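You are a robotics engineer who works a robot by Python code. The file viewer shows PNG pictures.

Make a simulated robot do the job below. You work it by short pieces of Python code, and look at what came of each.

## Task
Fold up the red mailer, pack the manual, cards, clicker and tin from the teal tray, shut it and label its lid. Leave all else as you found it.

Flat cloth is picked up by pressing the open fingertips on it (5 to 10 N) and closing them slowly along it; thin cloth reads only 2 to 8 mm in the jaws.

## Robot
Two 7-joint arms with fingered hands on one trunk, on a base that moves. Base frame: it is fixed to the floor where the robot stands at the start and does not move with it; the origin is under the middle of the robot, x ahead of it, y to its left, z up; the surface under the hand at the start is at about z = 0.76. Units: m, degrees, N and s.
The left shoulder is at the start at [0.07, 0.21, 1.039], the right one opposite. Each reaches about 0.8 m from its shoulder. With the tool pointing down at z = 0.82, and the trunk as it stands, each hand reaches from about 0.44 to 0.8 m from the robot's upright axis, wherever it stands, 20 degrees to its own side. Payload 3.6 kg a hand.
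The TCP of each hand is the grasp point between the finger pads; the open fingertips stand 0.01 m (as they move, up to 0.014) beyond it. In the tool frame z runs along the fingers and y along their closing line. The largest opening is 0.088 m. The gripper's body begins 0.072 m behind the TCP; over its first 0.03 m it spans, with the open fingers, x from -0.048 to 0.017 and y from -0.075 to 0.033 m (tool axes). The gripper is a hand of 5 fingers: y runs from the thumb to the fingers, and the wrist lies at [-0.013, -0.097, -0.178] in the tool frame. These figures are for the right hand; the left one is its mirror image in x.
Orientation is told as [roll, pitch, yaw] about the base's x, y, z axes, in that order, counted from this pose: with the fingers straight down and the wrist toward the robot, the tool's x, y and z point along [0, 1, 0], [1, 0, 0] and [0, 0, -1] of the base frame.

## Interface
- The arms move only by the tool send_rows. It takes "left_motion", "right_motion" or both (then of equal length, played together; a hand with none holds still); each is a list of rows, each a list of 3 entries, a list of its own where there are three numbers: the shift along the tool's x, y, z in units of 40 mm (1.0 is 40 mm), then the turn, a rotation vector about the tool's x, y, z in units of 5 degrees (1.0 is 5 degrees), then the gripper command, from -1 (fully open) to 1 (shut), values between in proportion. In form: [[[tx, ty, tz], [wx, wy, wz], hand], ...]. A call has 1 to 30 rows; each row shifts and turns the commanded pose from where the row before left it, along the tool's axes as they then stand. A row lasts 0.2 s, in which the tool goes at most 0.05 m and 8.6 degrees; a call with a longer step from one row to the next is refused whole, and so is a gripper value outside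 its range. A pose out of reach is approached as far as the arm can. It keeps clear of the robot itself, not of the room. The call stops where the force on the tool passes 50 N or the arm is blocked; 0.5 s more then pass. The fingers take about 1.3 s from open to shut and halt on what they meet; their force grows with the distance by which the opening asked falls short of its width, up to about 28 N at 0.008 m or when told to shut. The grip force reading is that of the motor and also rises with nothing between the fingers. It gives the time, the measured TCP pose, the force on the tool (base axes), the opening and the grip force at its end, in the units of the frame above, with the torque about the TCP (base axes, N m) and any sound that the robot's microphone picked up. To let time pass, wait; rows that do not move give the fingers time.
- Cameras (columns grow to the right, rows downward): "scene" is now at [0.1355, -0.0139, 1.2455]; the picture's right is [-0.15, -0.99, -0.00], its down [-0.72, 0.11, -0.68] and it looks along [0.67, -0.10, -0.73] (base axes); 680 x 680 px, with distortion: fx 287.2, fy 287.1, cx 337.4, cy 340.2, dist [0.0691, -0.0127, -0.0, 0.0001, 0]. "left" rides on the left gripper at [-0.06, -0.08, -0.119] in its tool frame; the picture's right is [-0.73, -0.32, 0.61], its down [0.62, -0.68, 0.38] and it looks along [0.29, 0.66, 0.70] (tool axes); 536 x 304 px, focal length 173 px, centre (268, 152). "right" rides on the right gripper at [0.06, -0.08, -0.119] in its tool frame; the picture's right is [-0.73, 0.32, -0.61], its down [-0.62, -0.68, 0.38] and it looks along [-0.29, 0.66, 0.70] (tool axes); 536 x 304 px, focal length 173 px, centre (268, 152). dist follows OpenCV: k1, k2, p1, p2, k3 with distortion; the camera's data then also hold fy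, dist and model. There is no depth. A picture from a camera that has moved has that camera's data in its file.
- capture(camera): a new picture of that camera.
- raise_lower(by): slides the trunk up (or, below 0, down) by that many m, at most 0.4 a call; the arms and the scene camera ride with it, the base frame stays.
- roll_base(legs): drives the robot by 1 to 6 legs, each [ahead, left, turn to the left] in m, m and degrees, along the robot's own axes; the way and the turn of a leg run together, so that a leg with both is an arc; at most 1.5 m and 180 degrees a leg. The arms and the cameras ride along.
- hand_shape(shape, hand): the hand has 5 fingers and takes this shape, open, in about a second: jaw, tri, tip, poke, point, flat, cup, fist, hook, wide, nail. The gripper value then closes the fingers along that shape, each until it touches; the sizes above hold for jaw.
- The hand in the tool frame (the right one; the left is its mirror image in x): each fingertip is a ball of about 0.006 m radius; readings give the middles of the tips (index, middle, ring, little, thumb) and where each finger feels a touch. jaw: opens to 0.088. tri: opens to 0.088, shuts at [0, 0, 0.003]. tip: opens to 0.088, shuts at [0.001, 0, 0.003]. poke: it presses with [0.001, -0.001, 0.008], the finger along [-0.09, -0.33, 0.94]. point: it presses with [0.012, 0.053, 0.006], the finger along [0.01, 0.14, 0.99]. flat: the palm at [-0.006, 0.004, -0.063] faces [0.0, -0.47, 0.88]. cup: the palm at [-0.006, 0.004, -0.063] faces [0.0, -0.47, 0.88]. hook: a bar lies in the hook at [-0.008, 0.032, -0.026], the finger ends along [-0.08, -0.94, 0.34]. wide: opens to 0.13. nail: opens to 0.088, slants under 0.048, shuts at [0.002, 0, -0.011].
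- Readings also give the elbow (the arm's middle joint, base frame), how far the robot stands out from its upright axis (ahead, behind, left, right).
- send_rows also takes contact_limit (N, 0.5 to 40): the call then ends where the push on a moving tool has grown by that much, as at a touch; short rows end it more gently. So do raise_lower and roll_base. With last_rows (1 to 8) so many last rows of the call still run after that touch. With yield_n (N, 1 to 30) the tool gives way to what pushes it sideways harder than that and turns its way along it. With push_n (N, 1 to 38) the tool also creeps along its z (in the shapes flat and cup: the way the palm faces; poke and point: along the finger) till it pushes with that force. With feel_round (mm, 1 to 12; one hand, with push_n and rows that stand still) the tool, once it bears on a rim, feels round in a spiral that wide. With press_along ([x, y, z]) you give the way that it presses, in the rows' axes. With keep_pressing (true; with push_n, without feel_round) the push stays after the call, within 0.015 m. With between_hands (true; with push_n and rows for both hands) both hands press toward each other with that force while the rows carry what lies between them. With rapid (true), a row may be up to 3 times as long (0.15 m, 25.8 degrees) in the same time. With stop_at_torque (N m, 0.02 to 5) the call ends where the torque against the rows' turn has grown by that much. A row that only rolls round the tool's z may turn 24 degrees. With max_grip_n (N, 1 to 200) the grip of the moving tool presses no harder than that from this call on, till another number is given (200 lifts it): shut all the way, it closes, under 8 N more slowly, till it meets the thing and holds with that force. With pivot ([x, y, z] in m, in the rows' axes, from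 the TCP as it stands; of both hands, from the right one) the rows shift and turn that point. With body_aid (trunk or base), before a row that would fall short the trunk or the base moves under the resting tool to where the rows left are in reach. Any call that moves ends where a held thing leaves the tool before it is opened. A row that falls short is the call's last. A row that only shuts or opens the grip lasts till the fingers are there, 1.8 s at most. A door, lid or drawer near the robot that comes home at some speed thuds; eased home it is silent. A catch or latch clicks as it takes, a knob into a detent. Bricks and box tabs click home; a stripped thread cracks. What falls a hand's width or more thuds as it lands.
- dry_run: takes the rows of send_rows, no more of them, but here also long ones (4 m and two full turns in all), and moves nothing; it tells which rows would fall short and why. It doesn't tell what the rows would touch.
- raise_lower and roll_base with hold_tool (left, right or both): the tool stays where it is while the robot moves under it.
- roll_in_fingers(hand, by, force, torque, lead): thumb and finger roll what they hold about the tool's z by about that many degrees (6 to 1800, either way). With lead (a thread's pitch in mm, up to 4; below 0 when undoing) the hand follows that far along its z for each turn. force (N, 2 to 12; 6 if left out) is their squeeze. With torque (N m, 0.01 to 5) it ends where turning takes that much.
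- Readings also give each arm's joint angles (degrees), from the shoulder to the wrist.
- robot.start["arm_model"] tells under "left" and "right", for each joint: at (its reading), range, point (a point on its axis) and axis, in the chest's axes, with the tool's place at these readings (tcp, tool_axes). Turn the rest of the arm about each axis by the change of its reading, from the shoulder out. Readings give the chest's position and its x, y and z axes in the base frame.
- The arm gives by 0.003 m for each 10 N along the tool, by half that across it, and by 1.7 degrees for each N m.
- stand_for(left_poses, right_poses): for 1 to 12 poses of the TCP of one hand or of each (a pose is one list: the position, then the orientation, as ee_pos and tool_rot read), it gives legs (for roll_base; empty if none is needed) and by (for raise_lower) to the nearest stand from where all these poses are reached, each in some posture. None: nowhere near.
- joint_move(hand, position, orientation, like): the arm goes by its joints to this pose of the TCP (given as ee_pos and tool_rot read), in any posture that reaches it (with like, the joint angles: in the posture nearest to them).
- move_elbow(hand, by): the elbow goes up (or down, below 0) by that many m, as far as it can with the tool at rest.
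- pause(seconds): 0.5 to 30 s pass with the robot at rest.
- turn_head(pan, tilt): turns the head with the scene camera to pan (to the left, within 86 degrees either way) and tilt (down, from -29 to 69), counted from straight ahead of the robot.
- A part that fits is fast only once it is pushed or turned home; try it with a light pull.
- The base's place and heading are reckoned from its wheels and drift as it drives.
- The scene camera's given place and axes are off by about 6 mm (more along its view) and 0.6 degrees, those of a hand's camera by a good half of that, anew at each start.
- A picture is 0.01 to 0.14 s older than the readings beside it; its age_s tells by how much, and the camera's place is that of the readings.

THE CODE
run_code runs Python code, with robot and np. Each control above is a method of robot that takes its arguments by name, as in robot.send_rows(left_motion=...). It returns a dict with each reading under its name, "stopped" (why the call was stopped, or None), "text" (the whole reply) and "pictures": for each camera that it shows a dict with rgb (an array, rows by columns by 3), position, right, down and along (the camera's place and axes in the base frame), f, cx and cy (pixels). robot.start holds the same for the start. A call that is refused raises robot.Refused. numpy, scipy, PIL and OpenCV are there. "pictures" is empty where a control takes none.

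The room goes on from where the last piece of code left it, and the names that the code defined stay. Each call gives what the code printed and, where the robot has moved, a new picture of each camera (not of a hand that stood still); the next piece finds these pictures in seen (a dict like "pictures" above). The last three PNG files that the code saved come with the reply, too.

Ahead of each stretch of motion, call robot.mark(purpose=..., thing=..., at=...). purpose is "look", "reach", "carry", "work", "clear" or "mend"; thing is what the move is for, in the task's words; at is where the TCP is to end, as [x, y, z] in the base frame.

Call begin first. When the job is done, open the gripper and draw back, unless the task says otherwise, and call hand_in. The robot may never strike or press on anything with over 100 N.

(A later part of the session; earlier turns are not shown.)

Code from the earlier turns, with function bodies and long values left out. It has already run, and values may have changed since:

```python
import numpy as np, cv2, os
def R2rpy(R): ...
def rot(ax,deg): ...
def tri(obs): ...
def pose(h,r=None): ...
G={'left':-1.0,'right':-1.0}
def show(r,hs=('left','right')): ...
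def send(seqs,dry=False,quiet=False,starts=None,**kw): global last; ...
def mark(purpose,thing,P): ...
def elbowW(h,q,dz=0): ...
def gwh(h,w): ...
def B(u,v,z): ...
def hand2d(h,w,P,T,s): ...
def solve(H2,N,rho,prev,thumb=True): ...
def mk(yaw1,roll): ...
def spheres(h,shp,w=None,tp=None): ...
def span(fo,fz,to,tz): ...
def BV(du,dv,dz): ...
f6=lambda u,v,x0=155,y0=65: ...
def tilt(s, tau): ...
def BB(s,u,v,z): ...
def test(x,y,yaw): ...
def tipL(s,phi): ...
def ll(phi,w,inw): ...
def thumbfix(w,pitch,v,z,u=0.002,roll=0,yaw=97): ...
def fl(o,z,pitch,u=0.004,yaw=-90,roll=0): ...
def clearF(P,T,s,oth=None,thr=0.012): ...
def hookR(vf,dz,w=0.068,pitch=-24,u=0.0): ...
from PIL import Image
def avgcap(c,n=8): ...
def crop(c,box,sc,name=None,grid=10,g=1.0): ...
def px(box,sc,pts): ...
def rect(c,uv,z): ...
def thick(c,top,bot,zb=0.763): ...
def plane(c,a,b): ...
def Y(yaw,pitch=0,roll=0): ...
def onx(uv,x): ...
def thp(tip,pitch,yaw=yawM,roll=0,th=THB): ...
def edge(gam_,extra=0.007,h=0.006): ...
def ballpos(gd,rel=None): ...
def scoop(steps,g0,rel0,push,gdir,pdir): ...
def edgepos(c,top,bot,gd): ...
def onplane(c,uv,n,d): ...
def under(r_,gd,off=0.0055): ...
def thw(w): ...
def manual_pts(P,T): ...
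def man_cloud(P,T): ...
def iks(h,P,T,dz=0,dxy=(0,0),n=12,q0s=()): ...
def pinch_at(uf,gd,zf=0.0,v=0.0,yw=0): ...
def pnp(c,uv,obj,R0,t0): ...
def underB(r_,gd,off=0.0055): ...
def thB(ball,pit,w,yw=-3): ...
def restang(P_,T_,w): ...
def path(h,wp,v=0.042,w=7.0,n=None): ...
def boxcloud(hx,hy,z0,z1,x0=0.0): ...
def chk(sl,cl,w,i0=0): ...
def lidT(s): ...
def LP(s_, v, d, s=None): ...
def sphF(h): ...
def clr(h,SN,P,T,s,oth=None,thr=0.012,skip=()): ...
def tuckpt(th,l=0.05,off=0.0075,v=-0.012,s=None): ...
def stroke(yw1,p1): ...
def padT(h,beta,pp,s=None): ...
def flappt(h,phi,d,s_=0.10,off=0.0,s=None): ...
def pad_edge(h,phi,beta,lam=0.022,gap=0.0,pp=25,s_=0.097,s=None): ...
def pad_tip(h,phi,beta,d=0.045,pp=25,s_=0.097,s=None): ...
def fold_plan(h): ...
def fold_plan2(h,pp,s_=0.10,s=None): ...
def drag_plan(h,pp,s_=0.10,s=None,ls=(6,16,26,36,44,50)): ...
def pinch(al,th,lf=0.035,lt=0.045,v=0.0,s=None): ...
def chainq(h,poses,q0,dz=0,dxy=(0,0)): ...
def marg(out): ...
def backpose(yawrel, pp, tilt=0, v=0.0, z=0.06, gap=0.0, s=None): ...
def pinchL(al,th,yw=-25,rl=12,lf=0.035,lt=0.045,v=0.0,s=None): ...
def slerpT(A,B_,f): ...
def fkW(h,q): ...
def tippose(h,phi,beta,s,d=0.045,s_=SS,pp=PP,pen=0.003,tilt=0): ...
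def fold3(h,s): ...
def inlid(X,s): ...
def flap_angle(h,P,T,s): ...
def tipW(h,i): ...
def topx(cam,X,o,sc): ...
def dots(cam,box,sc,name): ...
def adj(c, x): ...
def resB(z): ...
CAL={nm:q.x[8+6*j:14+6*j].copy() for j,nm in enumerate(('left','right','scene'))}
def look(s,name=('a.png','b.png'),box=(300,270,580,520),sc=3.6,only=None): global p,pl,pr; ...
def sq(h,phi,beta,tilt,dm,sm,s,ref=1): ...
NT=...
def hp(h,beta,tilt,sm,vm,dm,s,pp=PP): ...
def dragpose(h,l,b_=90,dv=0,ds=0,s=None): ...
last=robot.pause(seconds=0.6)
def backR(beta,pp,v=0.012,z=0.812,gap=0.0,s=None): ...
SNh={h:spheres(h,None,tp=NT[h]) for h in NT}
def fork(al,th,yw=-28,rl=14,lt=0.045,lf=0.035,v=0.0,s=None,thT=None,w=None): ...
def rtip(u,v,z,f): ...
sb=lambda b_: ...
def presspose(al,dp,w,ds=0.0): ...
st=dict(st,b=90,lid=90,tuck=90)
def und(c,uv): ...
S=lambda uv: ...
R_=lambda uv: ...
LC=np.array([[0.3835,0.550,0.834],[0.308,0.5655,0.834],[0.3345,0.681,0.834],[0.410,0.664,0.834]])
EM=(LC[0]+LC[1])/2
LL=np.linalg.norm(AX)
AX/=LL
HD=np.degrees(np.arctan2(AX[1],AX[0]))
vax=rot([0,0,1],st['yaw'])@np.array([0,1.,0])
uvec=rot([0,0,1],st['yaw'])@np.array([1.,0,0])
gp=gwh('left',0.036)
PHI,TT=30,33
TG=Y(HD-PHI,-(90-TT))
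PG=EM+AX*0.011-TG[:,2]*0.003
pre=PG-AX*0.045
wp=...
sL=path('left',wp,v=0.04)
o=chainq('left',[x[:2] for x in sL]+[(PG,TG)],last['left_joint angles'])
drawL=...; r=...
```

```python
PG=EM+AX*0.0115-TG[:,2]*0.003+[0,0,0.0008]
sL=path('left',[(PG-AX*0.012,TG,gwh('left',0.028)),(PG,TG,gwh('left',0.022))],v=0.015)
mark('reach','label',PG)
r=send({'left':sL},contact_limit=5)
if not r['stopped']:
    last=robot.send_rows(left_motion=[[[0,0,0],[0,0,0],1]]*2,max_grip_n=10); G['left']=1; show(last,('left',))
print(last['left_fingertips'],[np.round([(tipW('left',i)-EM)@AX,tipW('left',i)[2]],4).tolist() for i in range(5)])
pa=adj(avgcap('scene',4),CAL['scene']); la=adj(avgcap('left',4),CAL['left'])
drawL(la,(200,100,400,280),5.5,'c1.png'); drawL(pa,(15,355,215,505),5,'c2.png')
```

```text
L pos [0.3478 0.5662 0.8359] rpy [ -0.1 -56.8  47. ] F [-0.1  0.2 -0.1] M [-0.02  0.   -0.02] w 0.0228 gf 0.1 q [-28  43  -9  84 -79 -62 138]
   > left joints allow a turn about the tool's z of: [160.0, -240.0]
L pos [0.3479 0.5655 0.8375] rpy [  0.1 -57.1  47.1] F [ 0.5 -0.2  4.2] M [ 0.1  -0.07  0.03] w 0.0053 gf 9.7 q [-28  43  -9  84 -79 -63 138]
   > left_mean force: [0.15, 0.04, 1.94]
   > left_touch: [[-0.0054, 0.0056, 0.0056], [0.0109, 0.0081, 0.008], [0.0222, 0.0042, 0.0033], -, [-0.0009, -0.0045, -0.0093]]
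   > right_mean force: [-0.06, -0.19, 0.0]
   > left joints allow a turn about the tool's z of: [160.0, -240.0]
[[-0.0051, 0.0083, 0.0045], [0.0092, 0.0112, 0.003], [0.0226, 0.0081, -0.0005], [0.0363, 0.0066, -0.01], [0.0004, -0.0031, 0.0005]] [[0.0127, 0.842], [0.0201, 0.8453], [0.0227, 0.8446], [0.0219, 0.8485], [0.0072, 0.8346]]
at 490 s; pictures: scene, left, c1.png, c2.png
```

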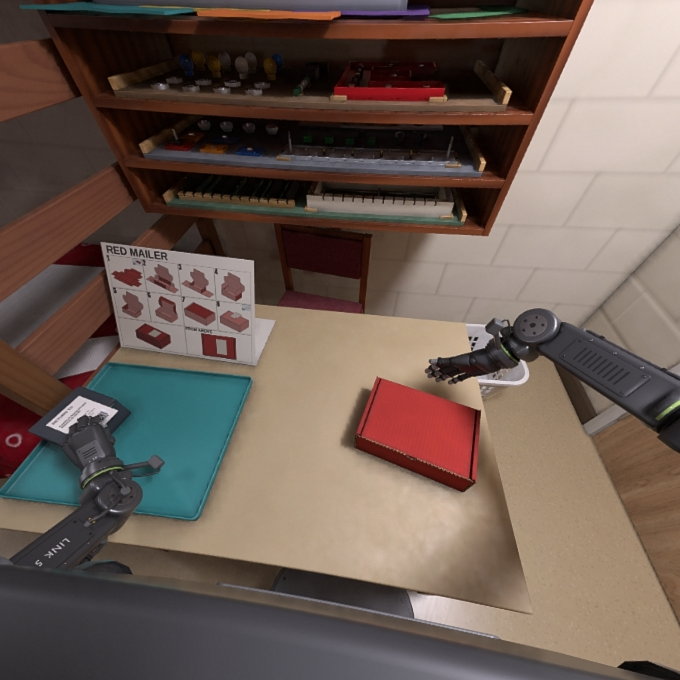

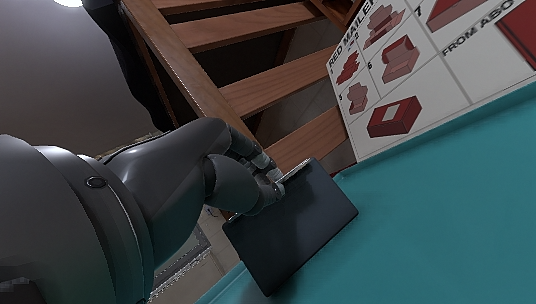

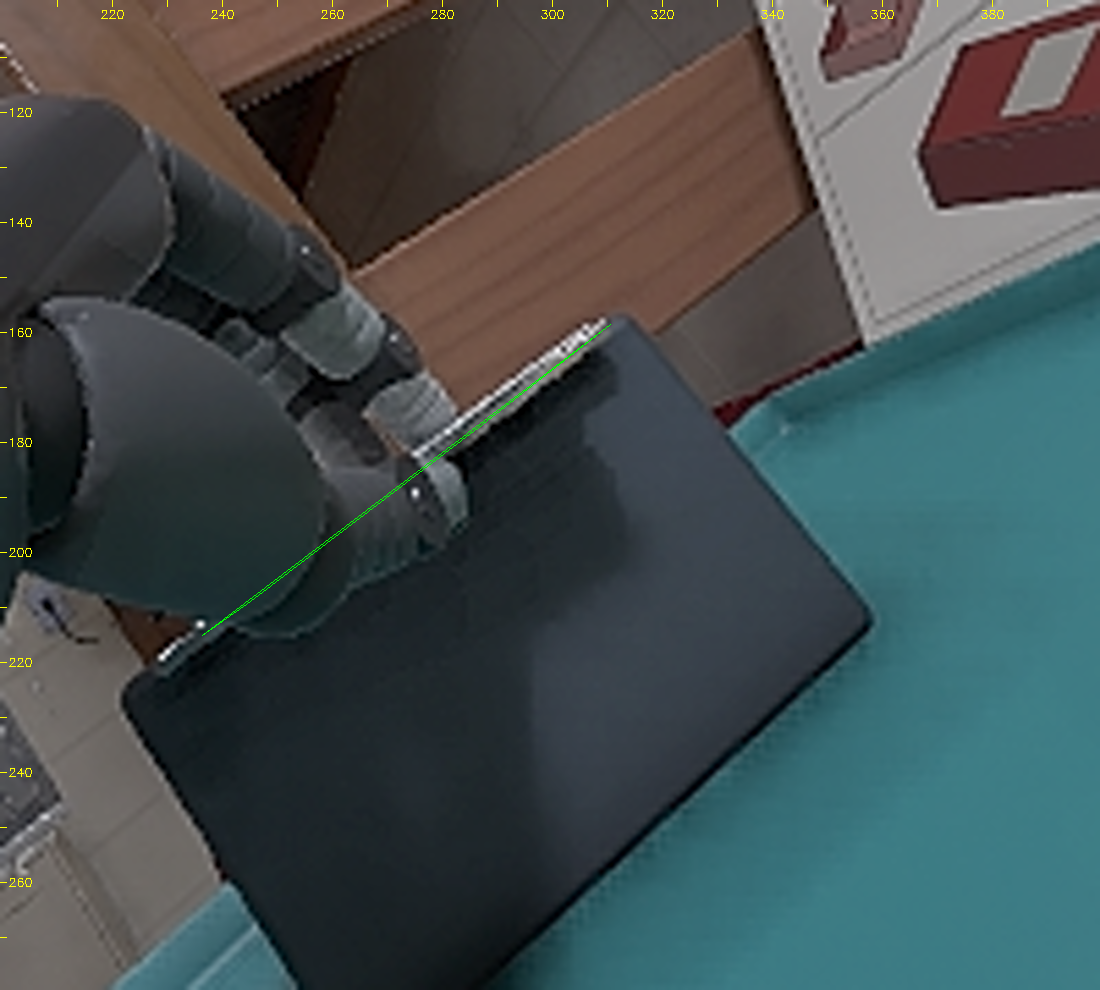

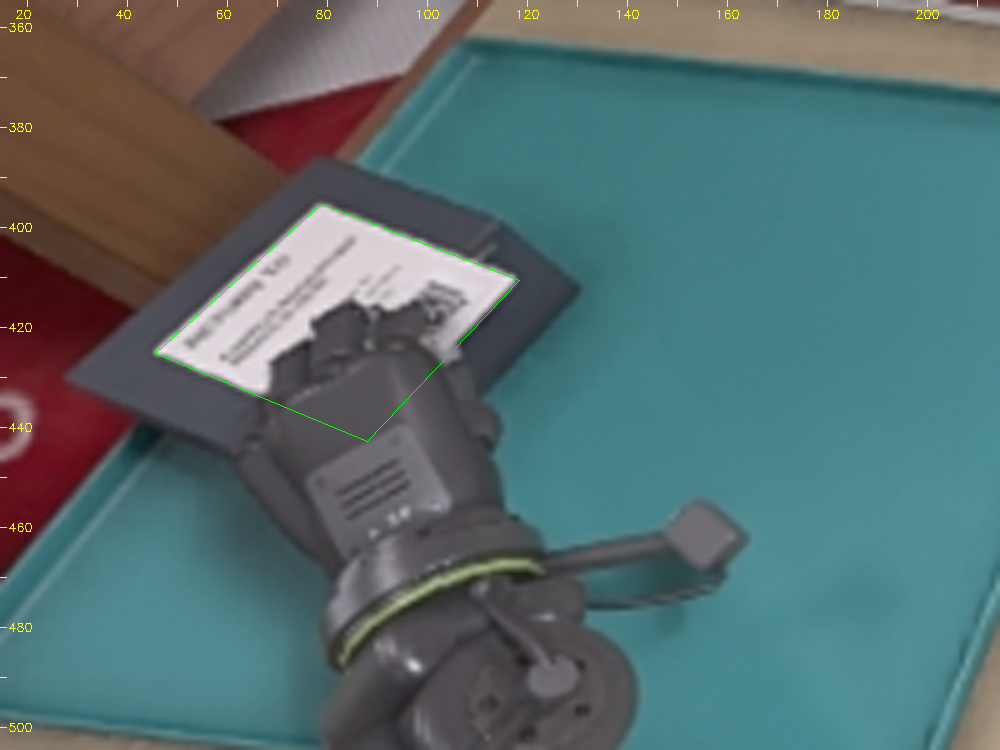

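```python
Pl,Tl=pose('left')
sL=path('left',[(Pl-AX*0.008+[0,0,0.001],Tl,1),(Pl-AX*0.03+[0,0,0.004],Tl,1)],v=0.005)
mark('work','label',sL[-1][0])
r=send({'left':sL},contact_limit=9)
print(last['left_fingertips'])
pa=adj(avgcap('scene',4),CAL['scene']); la=adj(avgcap('left',4),CAL['left'])
drawL(la,(200,100,400,280),5.5,'c1.png'); drawL(pa,(15,355,215,505),5,'c2.png')
```

```text
L pos [0.3419 0.5422 0.8399] rpy [  0.  -57.1  47.3] F [2.3 7.8 1.5] M [ 0.02 -0.04  0.02] w 0.0047 gf 10.5 q [-30  42  -9  88 -79 -65 135]
   > left_touch: [[-0.0063, 0.0058, 0.0051], [0.0086, 0.0062, 0.0066], [0.0228, 0.0031, 0.0021], -, [0.0003, -0.0005, -0.0051]]
   > left joints allow a turn about the tool's z of: [160.0, -240.0]
[[-0.0048, 0.009, 0.0029], [0.0088, 0.0098, 0.0018], [0.0226, 0.0081, -0.0005], [0.0363, 0.0066, -0.01], [0.0, -0.0018, 0.0019]]
at 492 s; pictures: scene, left, c1.png, c2.png
```

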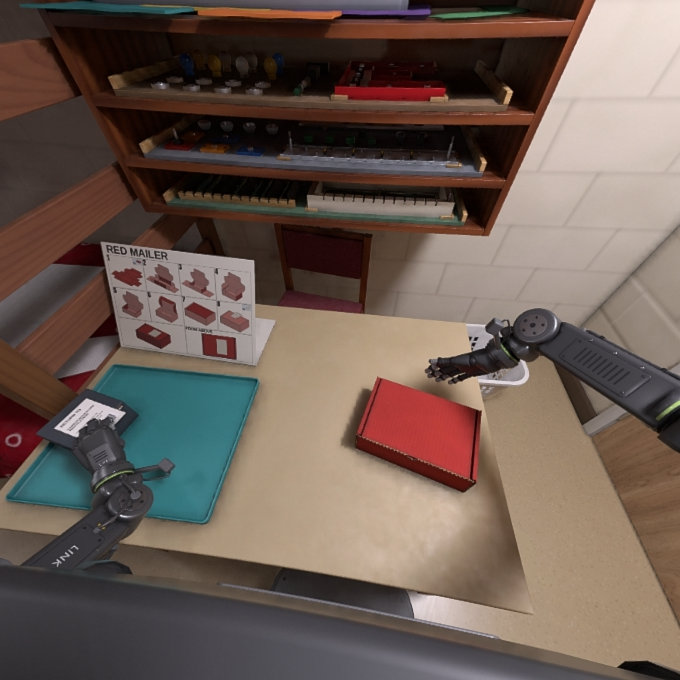

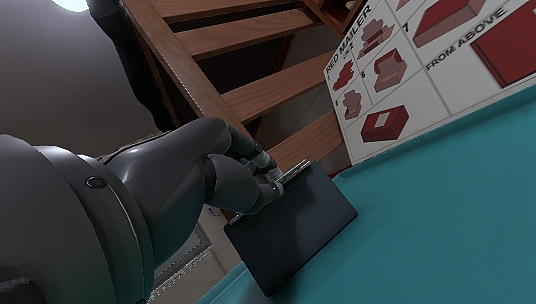

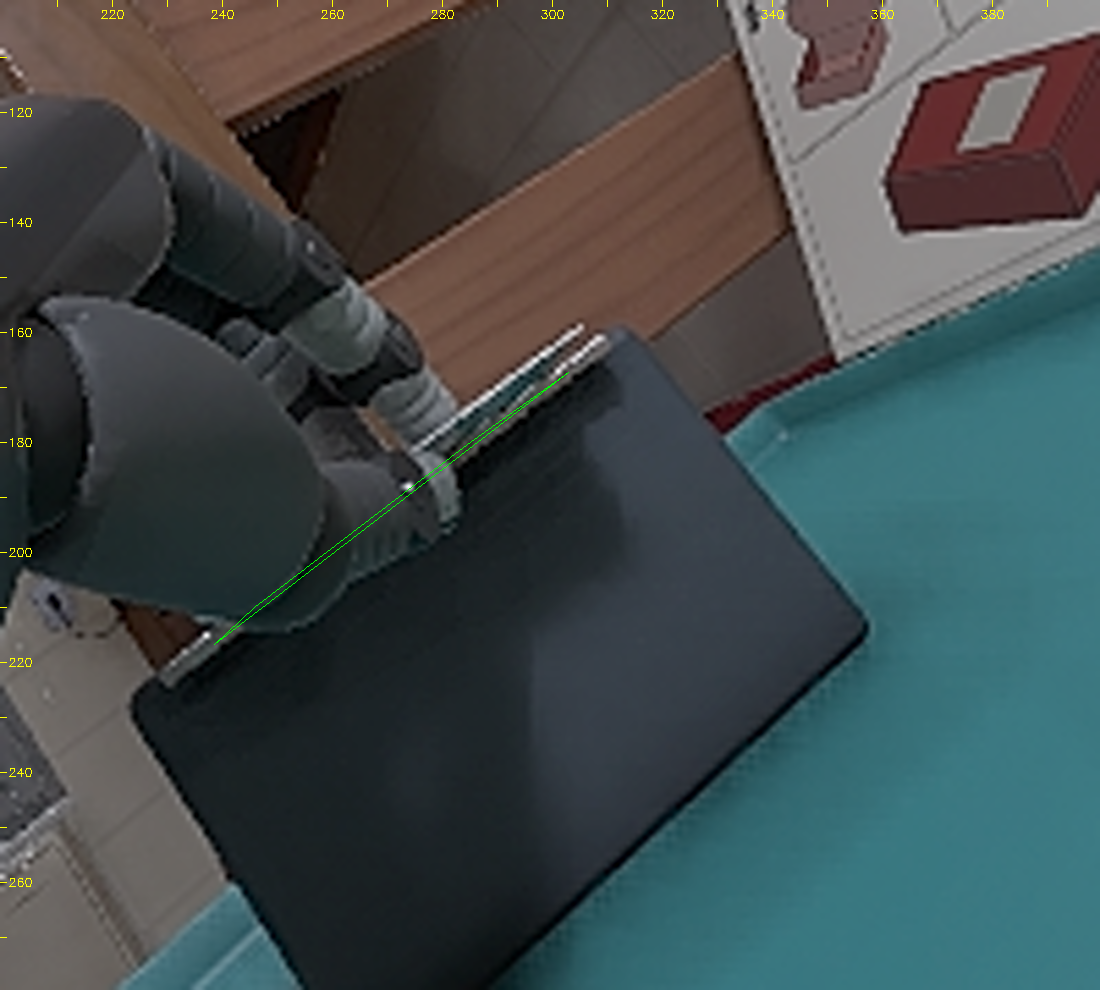

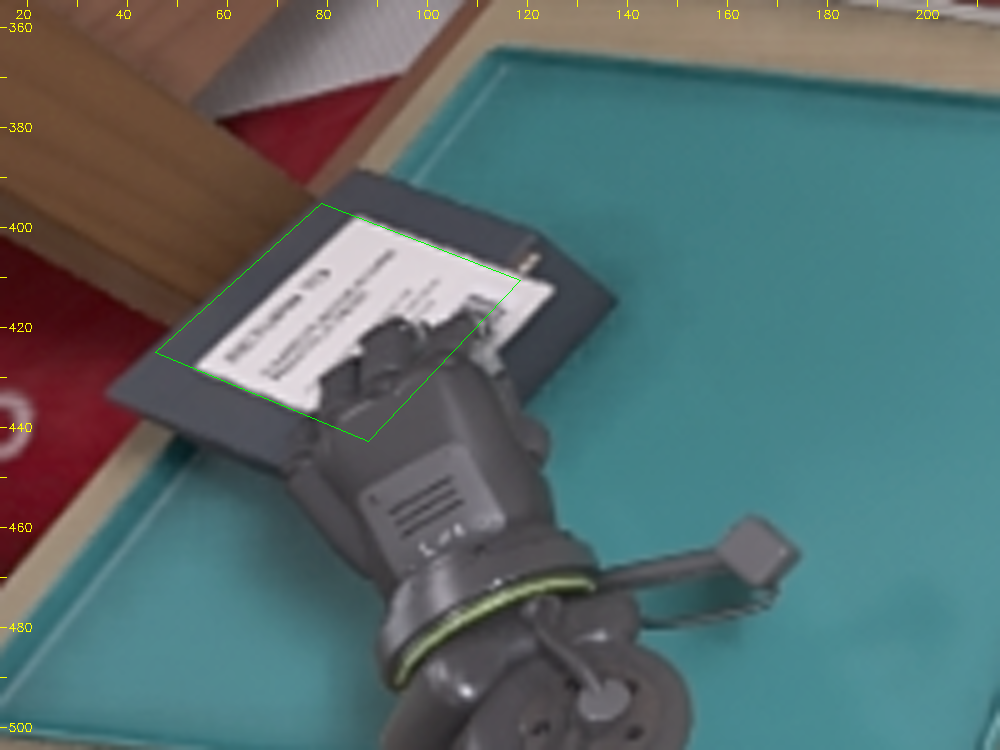

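```python
Pl,Tl=pose('left'); NAX=np.cross([0,0,1.],AX); pv=np.array([0,0.003,0.002]); C0=Pl+Tl@pv
def peel(da,dz,psi): T=rot(NAX,psi)@Tl; return C0+AX*da+[0,0,dz]-T@pv,T,1
sL=path('left',[peel(0.005,0.001,1),peel(0.007,0.007,7),peel(0.010,0.016,15)],v=0.004,w=3)
r=send({'left':sL},dry=True)
mark('work','label',sL[-1][0])
r=send({'left':sL+[sL[-1]]*2})
print(last['left_fingertips'])
pa=adj(avgcap('scene',4),CAL['scene']); la=adj(avgcap('left',4),CAL['left']); ra=adj(avgcap('right',4),CAL['right'])
drawL(la,(200,100,400,280),5.5,'c1.png'); drawL(pa,(15,355,215,505),5,'c2.png'); drawL(ra,(10,10,130,130),8,'c3.png')
```

```text
every row is in reach
left fingertips at the last pose, as now bent (base frame): [[0.315, 0.328, 0.862], [0.303, 0.336, 0.862], [0.29, 0.342, 0.86], [0.275, 0.343, 0.865], [0.306, 0.323, 0.855]]
L pos [0.3443 0.5458 0.8567] rpy [-10.4 -43.7  55. ] F [-1.9  0.3 -0.5] M [ 0.02 -0.04  0.  ] w 0.0048 gf 10.2 q [-39  47   0 101 -59 -56 129]
   > left_mean force: [-1.27, 0.22, -0.1]
   > left_touch: [[-0.0064, 0.0041, 0.0034], -, -, -, [0.0006, 0.0013, 0.0001]]
   > right_mean force: [-0.32, 0.08, -0.09]
   > left joints allow a turn about the tool's z of: [90.0, -250.0]
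[[-0.0049, 0.0078, 0.0036], [0.0106, 0.0082, 0.0019], [0.0234, 0.0071, -0.0013], [0.0365, 0.0061, -0.0105], [-0.0007, -0.0012, 0.0007]]
at 494 s; pictures: scene, left, c1.png, c2.png, c3.png
```

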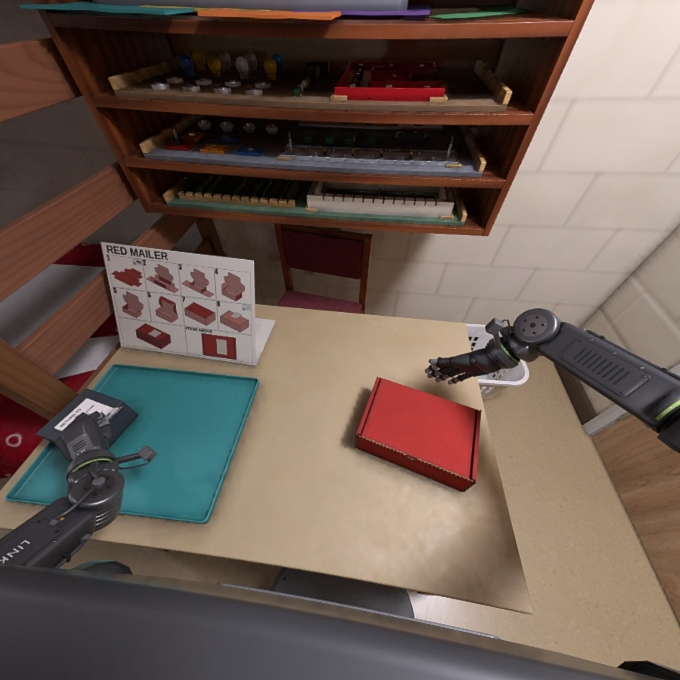

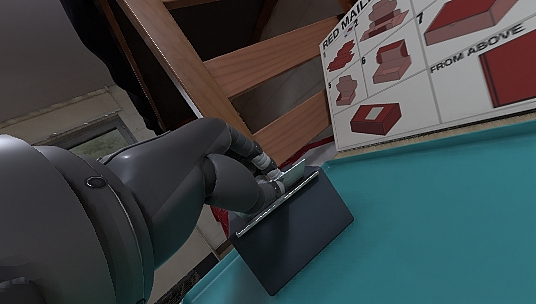

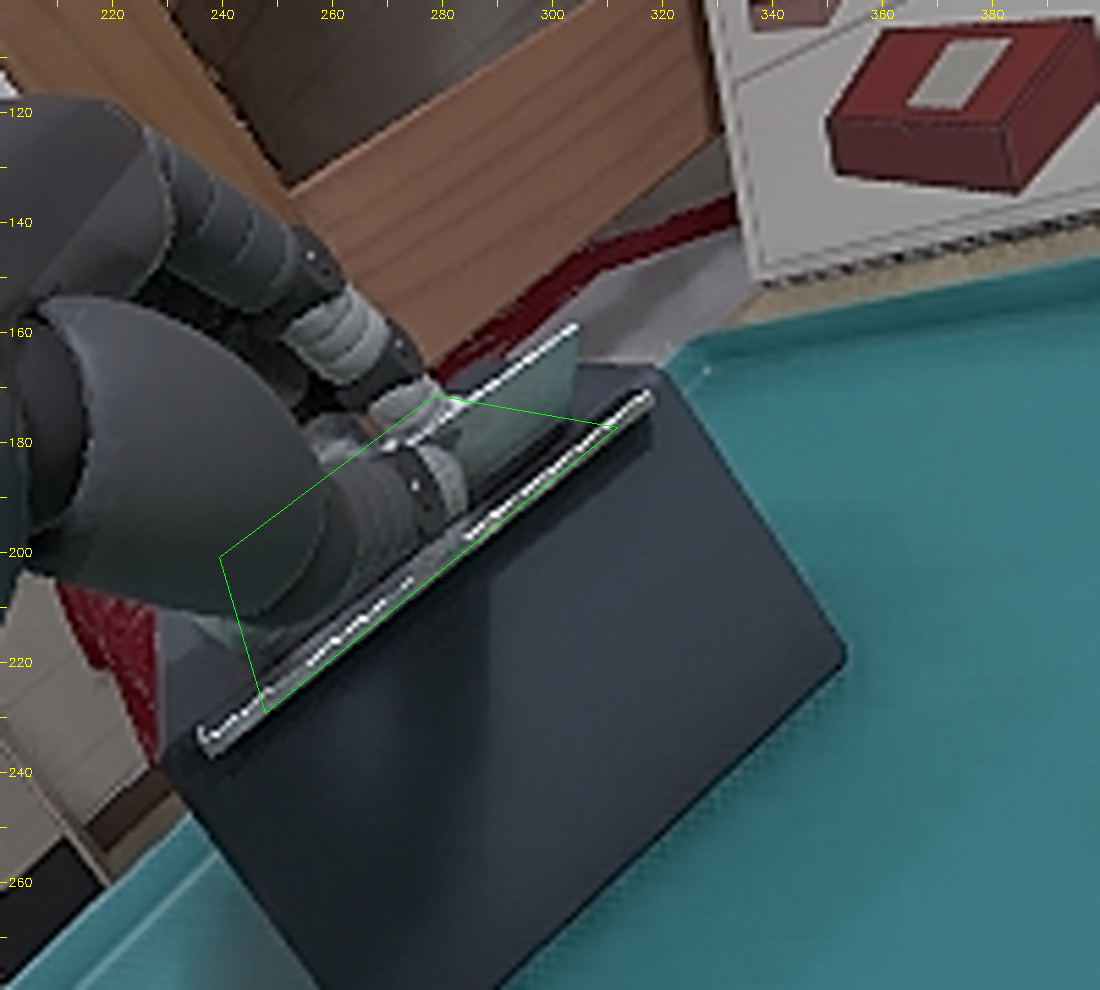

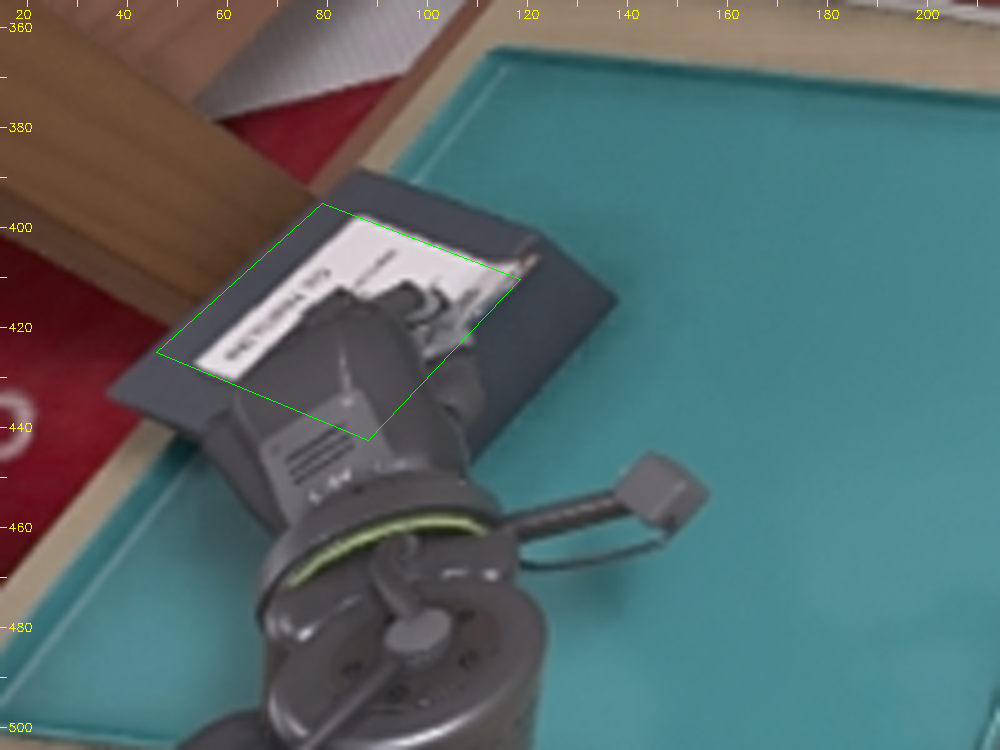

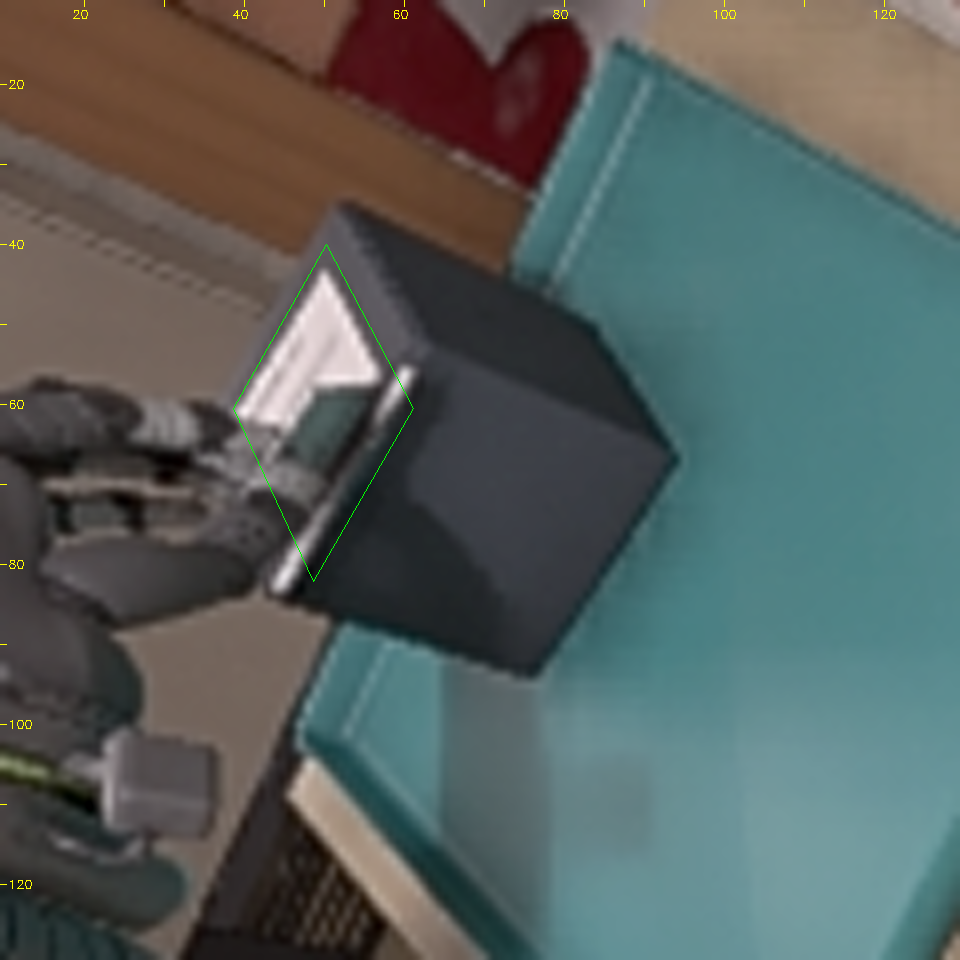

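```python
Pl,Tl=pose('left'); C0=Pl+Tl@pv
sL=path('left',[peel(0.007,0.016,3),peel(0.018,0.036,6),peel(0.036,0.070,8),peel(0.040,0.092,8)],v=0.006,w=3)
r=send({'left':sL},dry=True)
if 'every row' in r['text']:
    mark('work','label',sL[-1][0])
    r=send({'left':sL},contact_limit=5)
print(last['left_fingertips'])
pa=adj(avgcap('scene',4),CAL['scene']); la=adj(avgcap('left',4),CAL['left']); ra=adj(avgcap('right',4),CAL['right'])
crop(la,(200,100,420,304),4.8,'c1.png',g=0.8); crop(pa,(0,330,200,505),5,'c2.png',g=0.8); crop(ra,(0,10,130,130),8,'c3.png',g=0.8)
```

```text
every row is in reach
left fingertips at the last pose, as now bent (base frame): [[0.319, 0.368, 0.953], [0.306, 0.376, 0.951], [0.293, 0.381, 0.95], [0.278, 0.384, 0.954], [0.311, 0.362, 0.948]]
L pos [0.3532 0.5863 0.9496] rpy [-14.  -36.3  57.3] F [-0.2  0.3 -0.3] M [ 0.03 -0.    0.  ] w 0.0035 gf 9.7 q [-53  50  27 114 -30 -46 111]
   > left_touch: [[-0.0046, 0.0025, 0.002], [0.009, 0.0029, 0.0009], -, -, [-0.0013, 0.0027, 0.0022]]
   > left joints allow a turn about the tool's z of: [240.0, -360.0]
[[-0.005, 0.0074, 0.0032], [0.0092, 0.0081, 0.0019], [0.0234, 0.0071, -0.0013], [0.0357, 0.0054, -0.0099], [-0.001, -0.0015, 0.0007]]
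at 498 s; pictures: scene, left, c1.png, c2.png, c3.png
```

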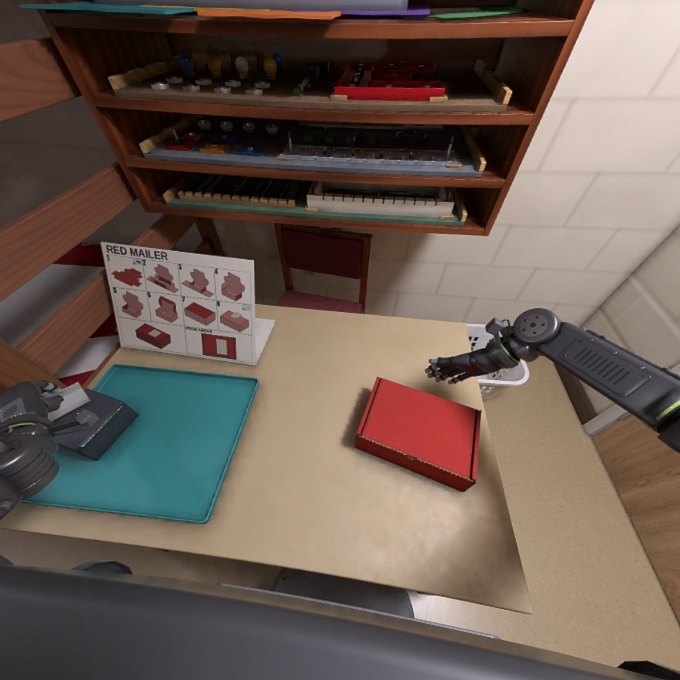

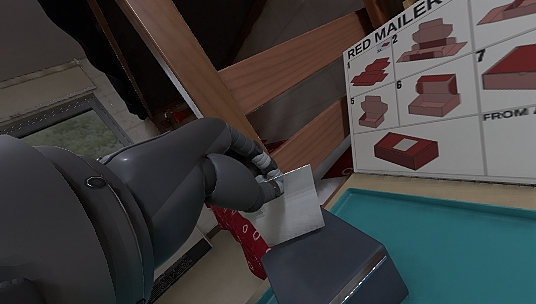

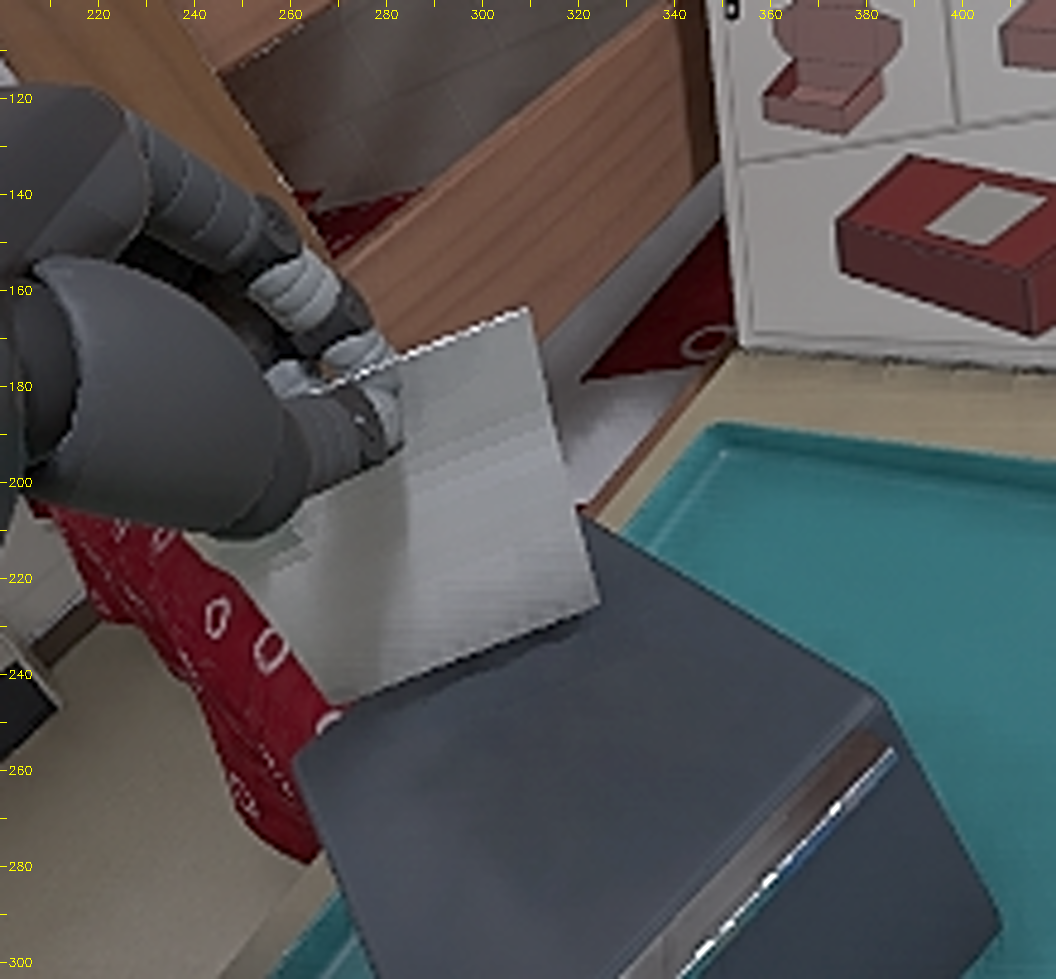

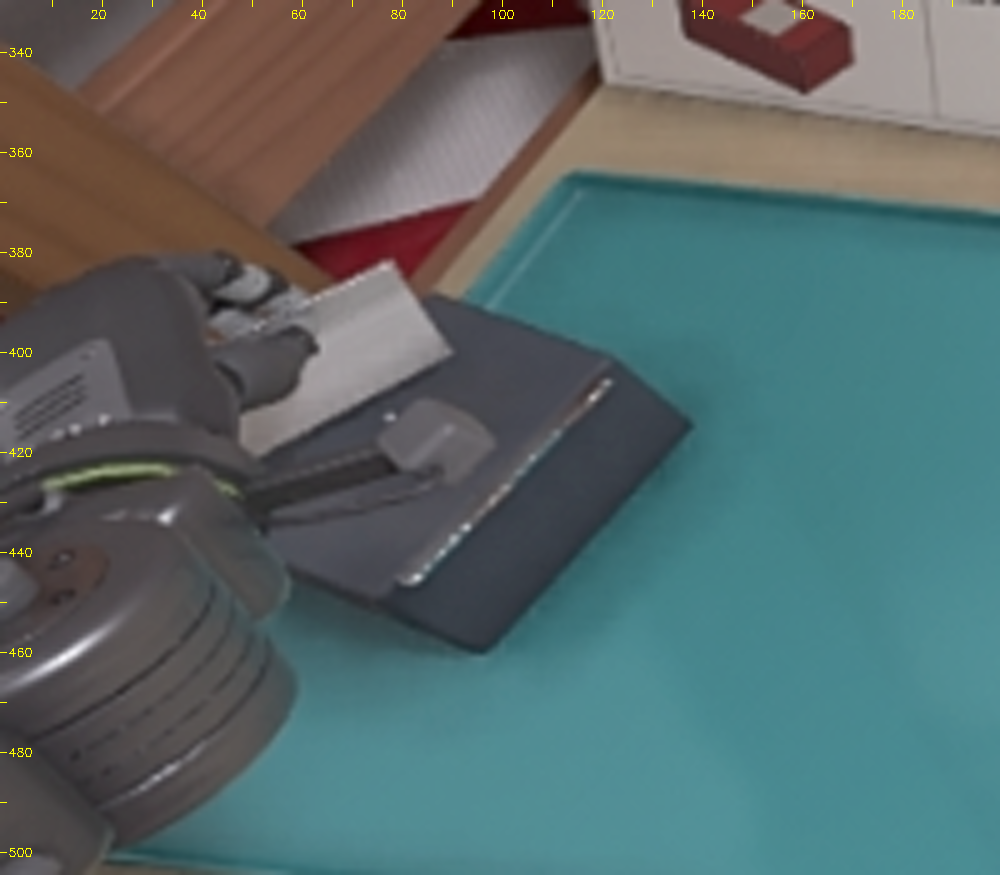

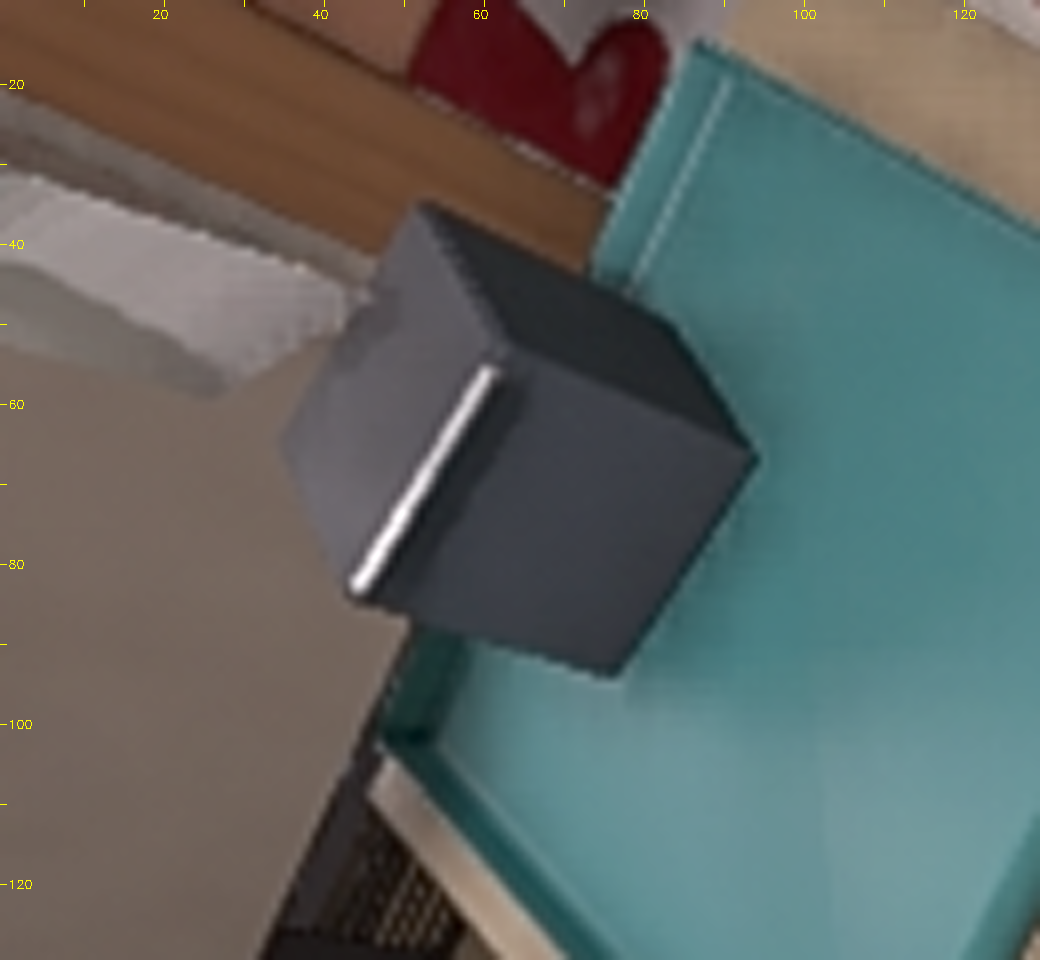

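```python
Lc=lambda uv:(la,px((200,100,0,0),4.8,[uv])[0]); Sc=lambda uv:(pa,px((0,330,0,0),5,[uv])[0]); Rc_=lambda uv:(ra,px((0,10,0,0),8,[uv])[0])
hf,e1=tri([Lc((528,308)),Sc((390,261))]); tf,e2=tri([Lc((600,602)),Sc((453,352)),Rc_((372,298))]); tn,e3=tri([Lc((336,706)),Rc_((222,397))])
Pl,Tl=pose('left')
for nm,X,e in (('held far',hf,e1),('tip far',tf,e2),('tip near',tn,e3)): print(nm,np.round(X,4),e,'tool',np.round(Tl.T@(X-Pl),4))
print(np.linalg.norm(tf-hf),np.linalg.norm(tf-tn),np.degrees(np.arccos((tf-hf)@(tn-tf)/np.linalg.norm(tf-hf)/np.linalg.norm(tf-tn))))
d=(tf-hf)/np.linalg.norm(tf-hf); print('slope',np.degrees(np.arcsin(-d[2])),'in tool',np.round(Tl.T@d,3),np.round(Tl.T@(tn-tf)/np.linalg.norm(tn-tf),3))
```

```text
held far [0.3894 0.5726 0.944 ] [0.0006, 0.0006] tool [-0.0345  0.0031  0.0182]
tip far [0.3935 0.6146 0.8495] [0.0009, 0.0012, 0.0004] tool [ 0.0079 -0.0225  0.109 ]
tip near [0.3312 0.654  0.8597] [0.0007, 0.0007] tool [ 0.0774 -0.0169  0.0829]
0.10348229671934688 0.07444233031813127 86.78446866186133
slope 65.91789157146164 in tool [ 0.41  -0.248  0.878] [ 0.933  0.076 -0.351]
at 498 s; pictures: none, as the robot has not moved
```

```python
def frame(d,w): d=d/np.linalg.norm(d); w=w-d*(w@d); w/=np.linalg.norm(w); return np.c_[d,w,np.cross(d,w)]
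dT=Tl.T@d; wT=Tl.T@(tn-tf); tipT=Tl.T@((tf+tn)/2-Pl); ZL=0.838
def layT(sig): return frame(uvec*np.cos(np.radians(sig))-np.array([0,0,1.])*np.sin(np.radians(sig)),vax)@frame(dT,wT).T
TH_=layT(52); PH=B(0.055,-0.02,ZL+0.03)-TH_@tipT; print(np.round(PH,3),np.round(R2rpy(TH_)))
wp=[(Pl+[-0.005,-0.05,0.02],slerpT(Tl,TH_,0.08),1),(np.array([0.40,0.36,0.975]),slerpT(Tl,TH_,0.45),1),(np.array([0.43,0.10,0.97]),slerpT(Tl,TH_,0.85),1),(PH,TH_,1)]
def flatR(u,v,z,hd=75,sl=27):
    T=Y(st['yaw']+hd,sl-37); return B(u,v,z)-T@NT['right'][1],T,-1
Pr,Tr=pose('right'); WR=flatR(0.04,-0.085,ZL+0.05)
wr=[((Pr+WR[0])/2+[0,0,0.015],slerpT(Tr,WR[1],0.5),-1),WR]
n=len(path('left',wp,v=0.035)); sL=path('left',wp,n=n); sR=path('right',wr,n=n); print(n,np.round(WR[0],3),np.round(R2rpy(WR[1])))
o=chainq('left',[x[:2] for x in sL],last['left_joint angles']); print([np.round(x[0]).astype(int).tolist() for x in o[::4]],np.round(o[-1][0]),marg(o))
o=chainq('right',[x[:2] for x in sR]+[flatR(0.035,-0.02,ZL+0.006)[:2],flatR(-0.05,-0.02,ZL+0.006)[:2]],last['right_joint angles']); print([np.round(x[0]).astype(int).tolist() for x in o[::4]],np.round(o[-1][0]),marg(o))
print([round(float((P+T@tipT)[2]),3) for P,T,g in sL[::2]])
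print([clr('right',SNh['right'],P,T,st,thr=0.02) for P,T,g in sR[::3]],clr('right',SNh['right'],*flatR(0.035,-0.02,ZL+0.006)[:2],st,thr=0.02))
r=send({'left':sL,'right':sR},dry=True)
```

```text
[ 0.417 -0.153  0.948] [-30. -52.  -6.]
24 [ 0.406 -0.3    0.857] [  0. -10.  61.]
[[-55, 50, 28, 117, -31, -46, 110], [-55, 46, 21, 129, -43, -39, 111], [-41, 45, 3, 131, -53, -32, 109], [-25, 38, -17, 130, -58, -26, 102], [-12, 27, -35, 123, -61, -23, 93], [-6, 9, -46, 110, -72, -22, 90]] [ -4.   1. -51.  99. -83. -21.  97.] (8, np.float64(0.0))
[[56, 46, -71, 75, 108, -72, 22], [53, 52, -70, 83, 104, -66, 12], [50, 58, -68, 90, 102, -59, 0], [45, 64, -67, 96, 101, -51, -14], [38, 70, -65, 100, 104, -42, -33], [29, 73, -62, 100, 115, -33, -60], [27, 64, -66, 96, 109, -24, -66]] [ 20.  72. -71. 112.  91. -12. -50.] (9, np.float64(0.0))
[0.862, 0.877, 0.88, 0.883, 0.884, 0.885, 0.886, 0.886, 0.885, 0.881, 0.875, 0.869]
[[], [], [], [], [], [], [], []] ['b:f3_8 15', 'lid:f1_8 -2', 'sR:th_2 20', 'iR:th_2 19', 'dR:th_2 20']
every row is in reach
left fingertips at the last pose, as now bent (base frame): [[0.476, -0.366, 0.955], [0.481, -0.353, 0.951], [0.484, -0.339, 0.948], [0.481, -0.324, 0.947], [0.471, -0.361, 0.948]]
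right fingertips at the last pose, as now bent (base frame): [[0.497, -0.434, 0.891], [0.518, -0.432, 0.889], [0.532, -0.447, 0.891], [0.542, -0.471, 0.899], [0.461, -0.458, 0.904]]
at 498 s; pictures: scene
```

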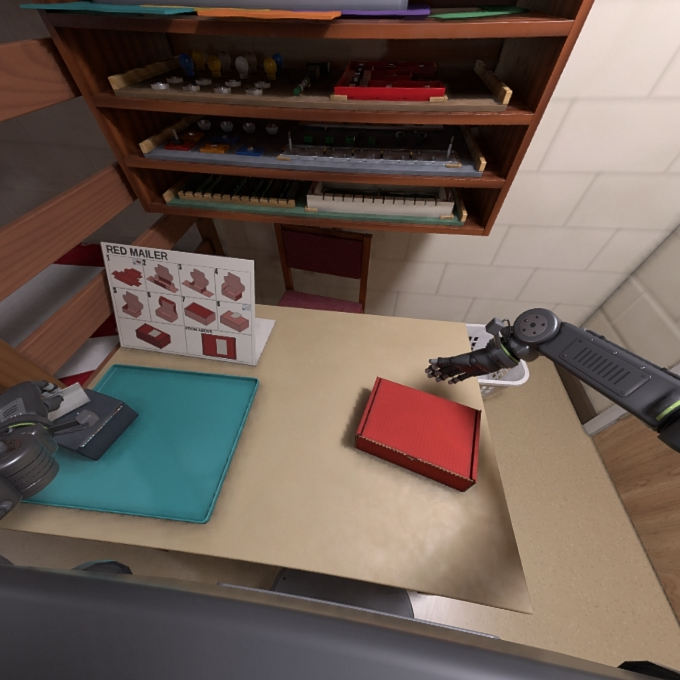

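```python
PH=B(0.055,-0.02,ZL+0.034)-TH_@tipT; wp[-1]=(PH,TH_,1)
sL=path('left',wp,n=n); sR=path('right',wr,n=len(sL))
mark('carry','label',PH)
r=send({'left':sL,'right':sR})
pa=adj(avgcap('scene',4),CAL['scene']); la=adj(avgcap('left',4),CAL['left']); ra=adj(avgcap('right',4),CAL['right'])
TGT=np.array([B(u,-0.02+v,ZL) for u,v in ((0.057,0.038),(0.057,-0.038),(-0.057,-0.038),(-0.057,0.038))])
drawL(la,(200,100,440,304),4.5,'c1.png',TGT); drawL(pa,(345,365,505,505),6.5,'c2.png',TGT); drawL(ra,(100,20,400,290),3.6,'c3.png',TGT)
```

```text
L pos [ 0.4177 -0.1526  0.9518] rpy [-30.3 -51.7  -5.7] F [ 0.7 -0.1  0.8] M [0.01 0.02 0.02] w 0.0021 gf 9.8 q [ -4   1 -51 101 -79 -21  93]
R pos [ 0.4059 -0.3017  0.8562] rpy [ -0.2 -10.   60.8] F [ 0.6  0.3 -0.5] M [ 0.01 -0.    0.  ] w 0.0807 gf 0.1 q [ 22  75 -57 100 122 -30 -76]
   > left_touch: [[-0.0048, 0.0028, 0.003], [0.009, 0.002, 0.0009], -, -, [-0.001, 0.0021, 0.0021]]
   > left joints allow a turn about the tool's z of: [170.0, -20.0]
   > right joints allow a turn about the tool's z of: [10.0, -160.0]
at 504 s; pictures: scene, right, left, c1.png, c2.png, c3.png
```

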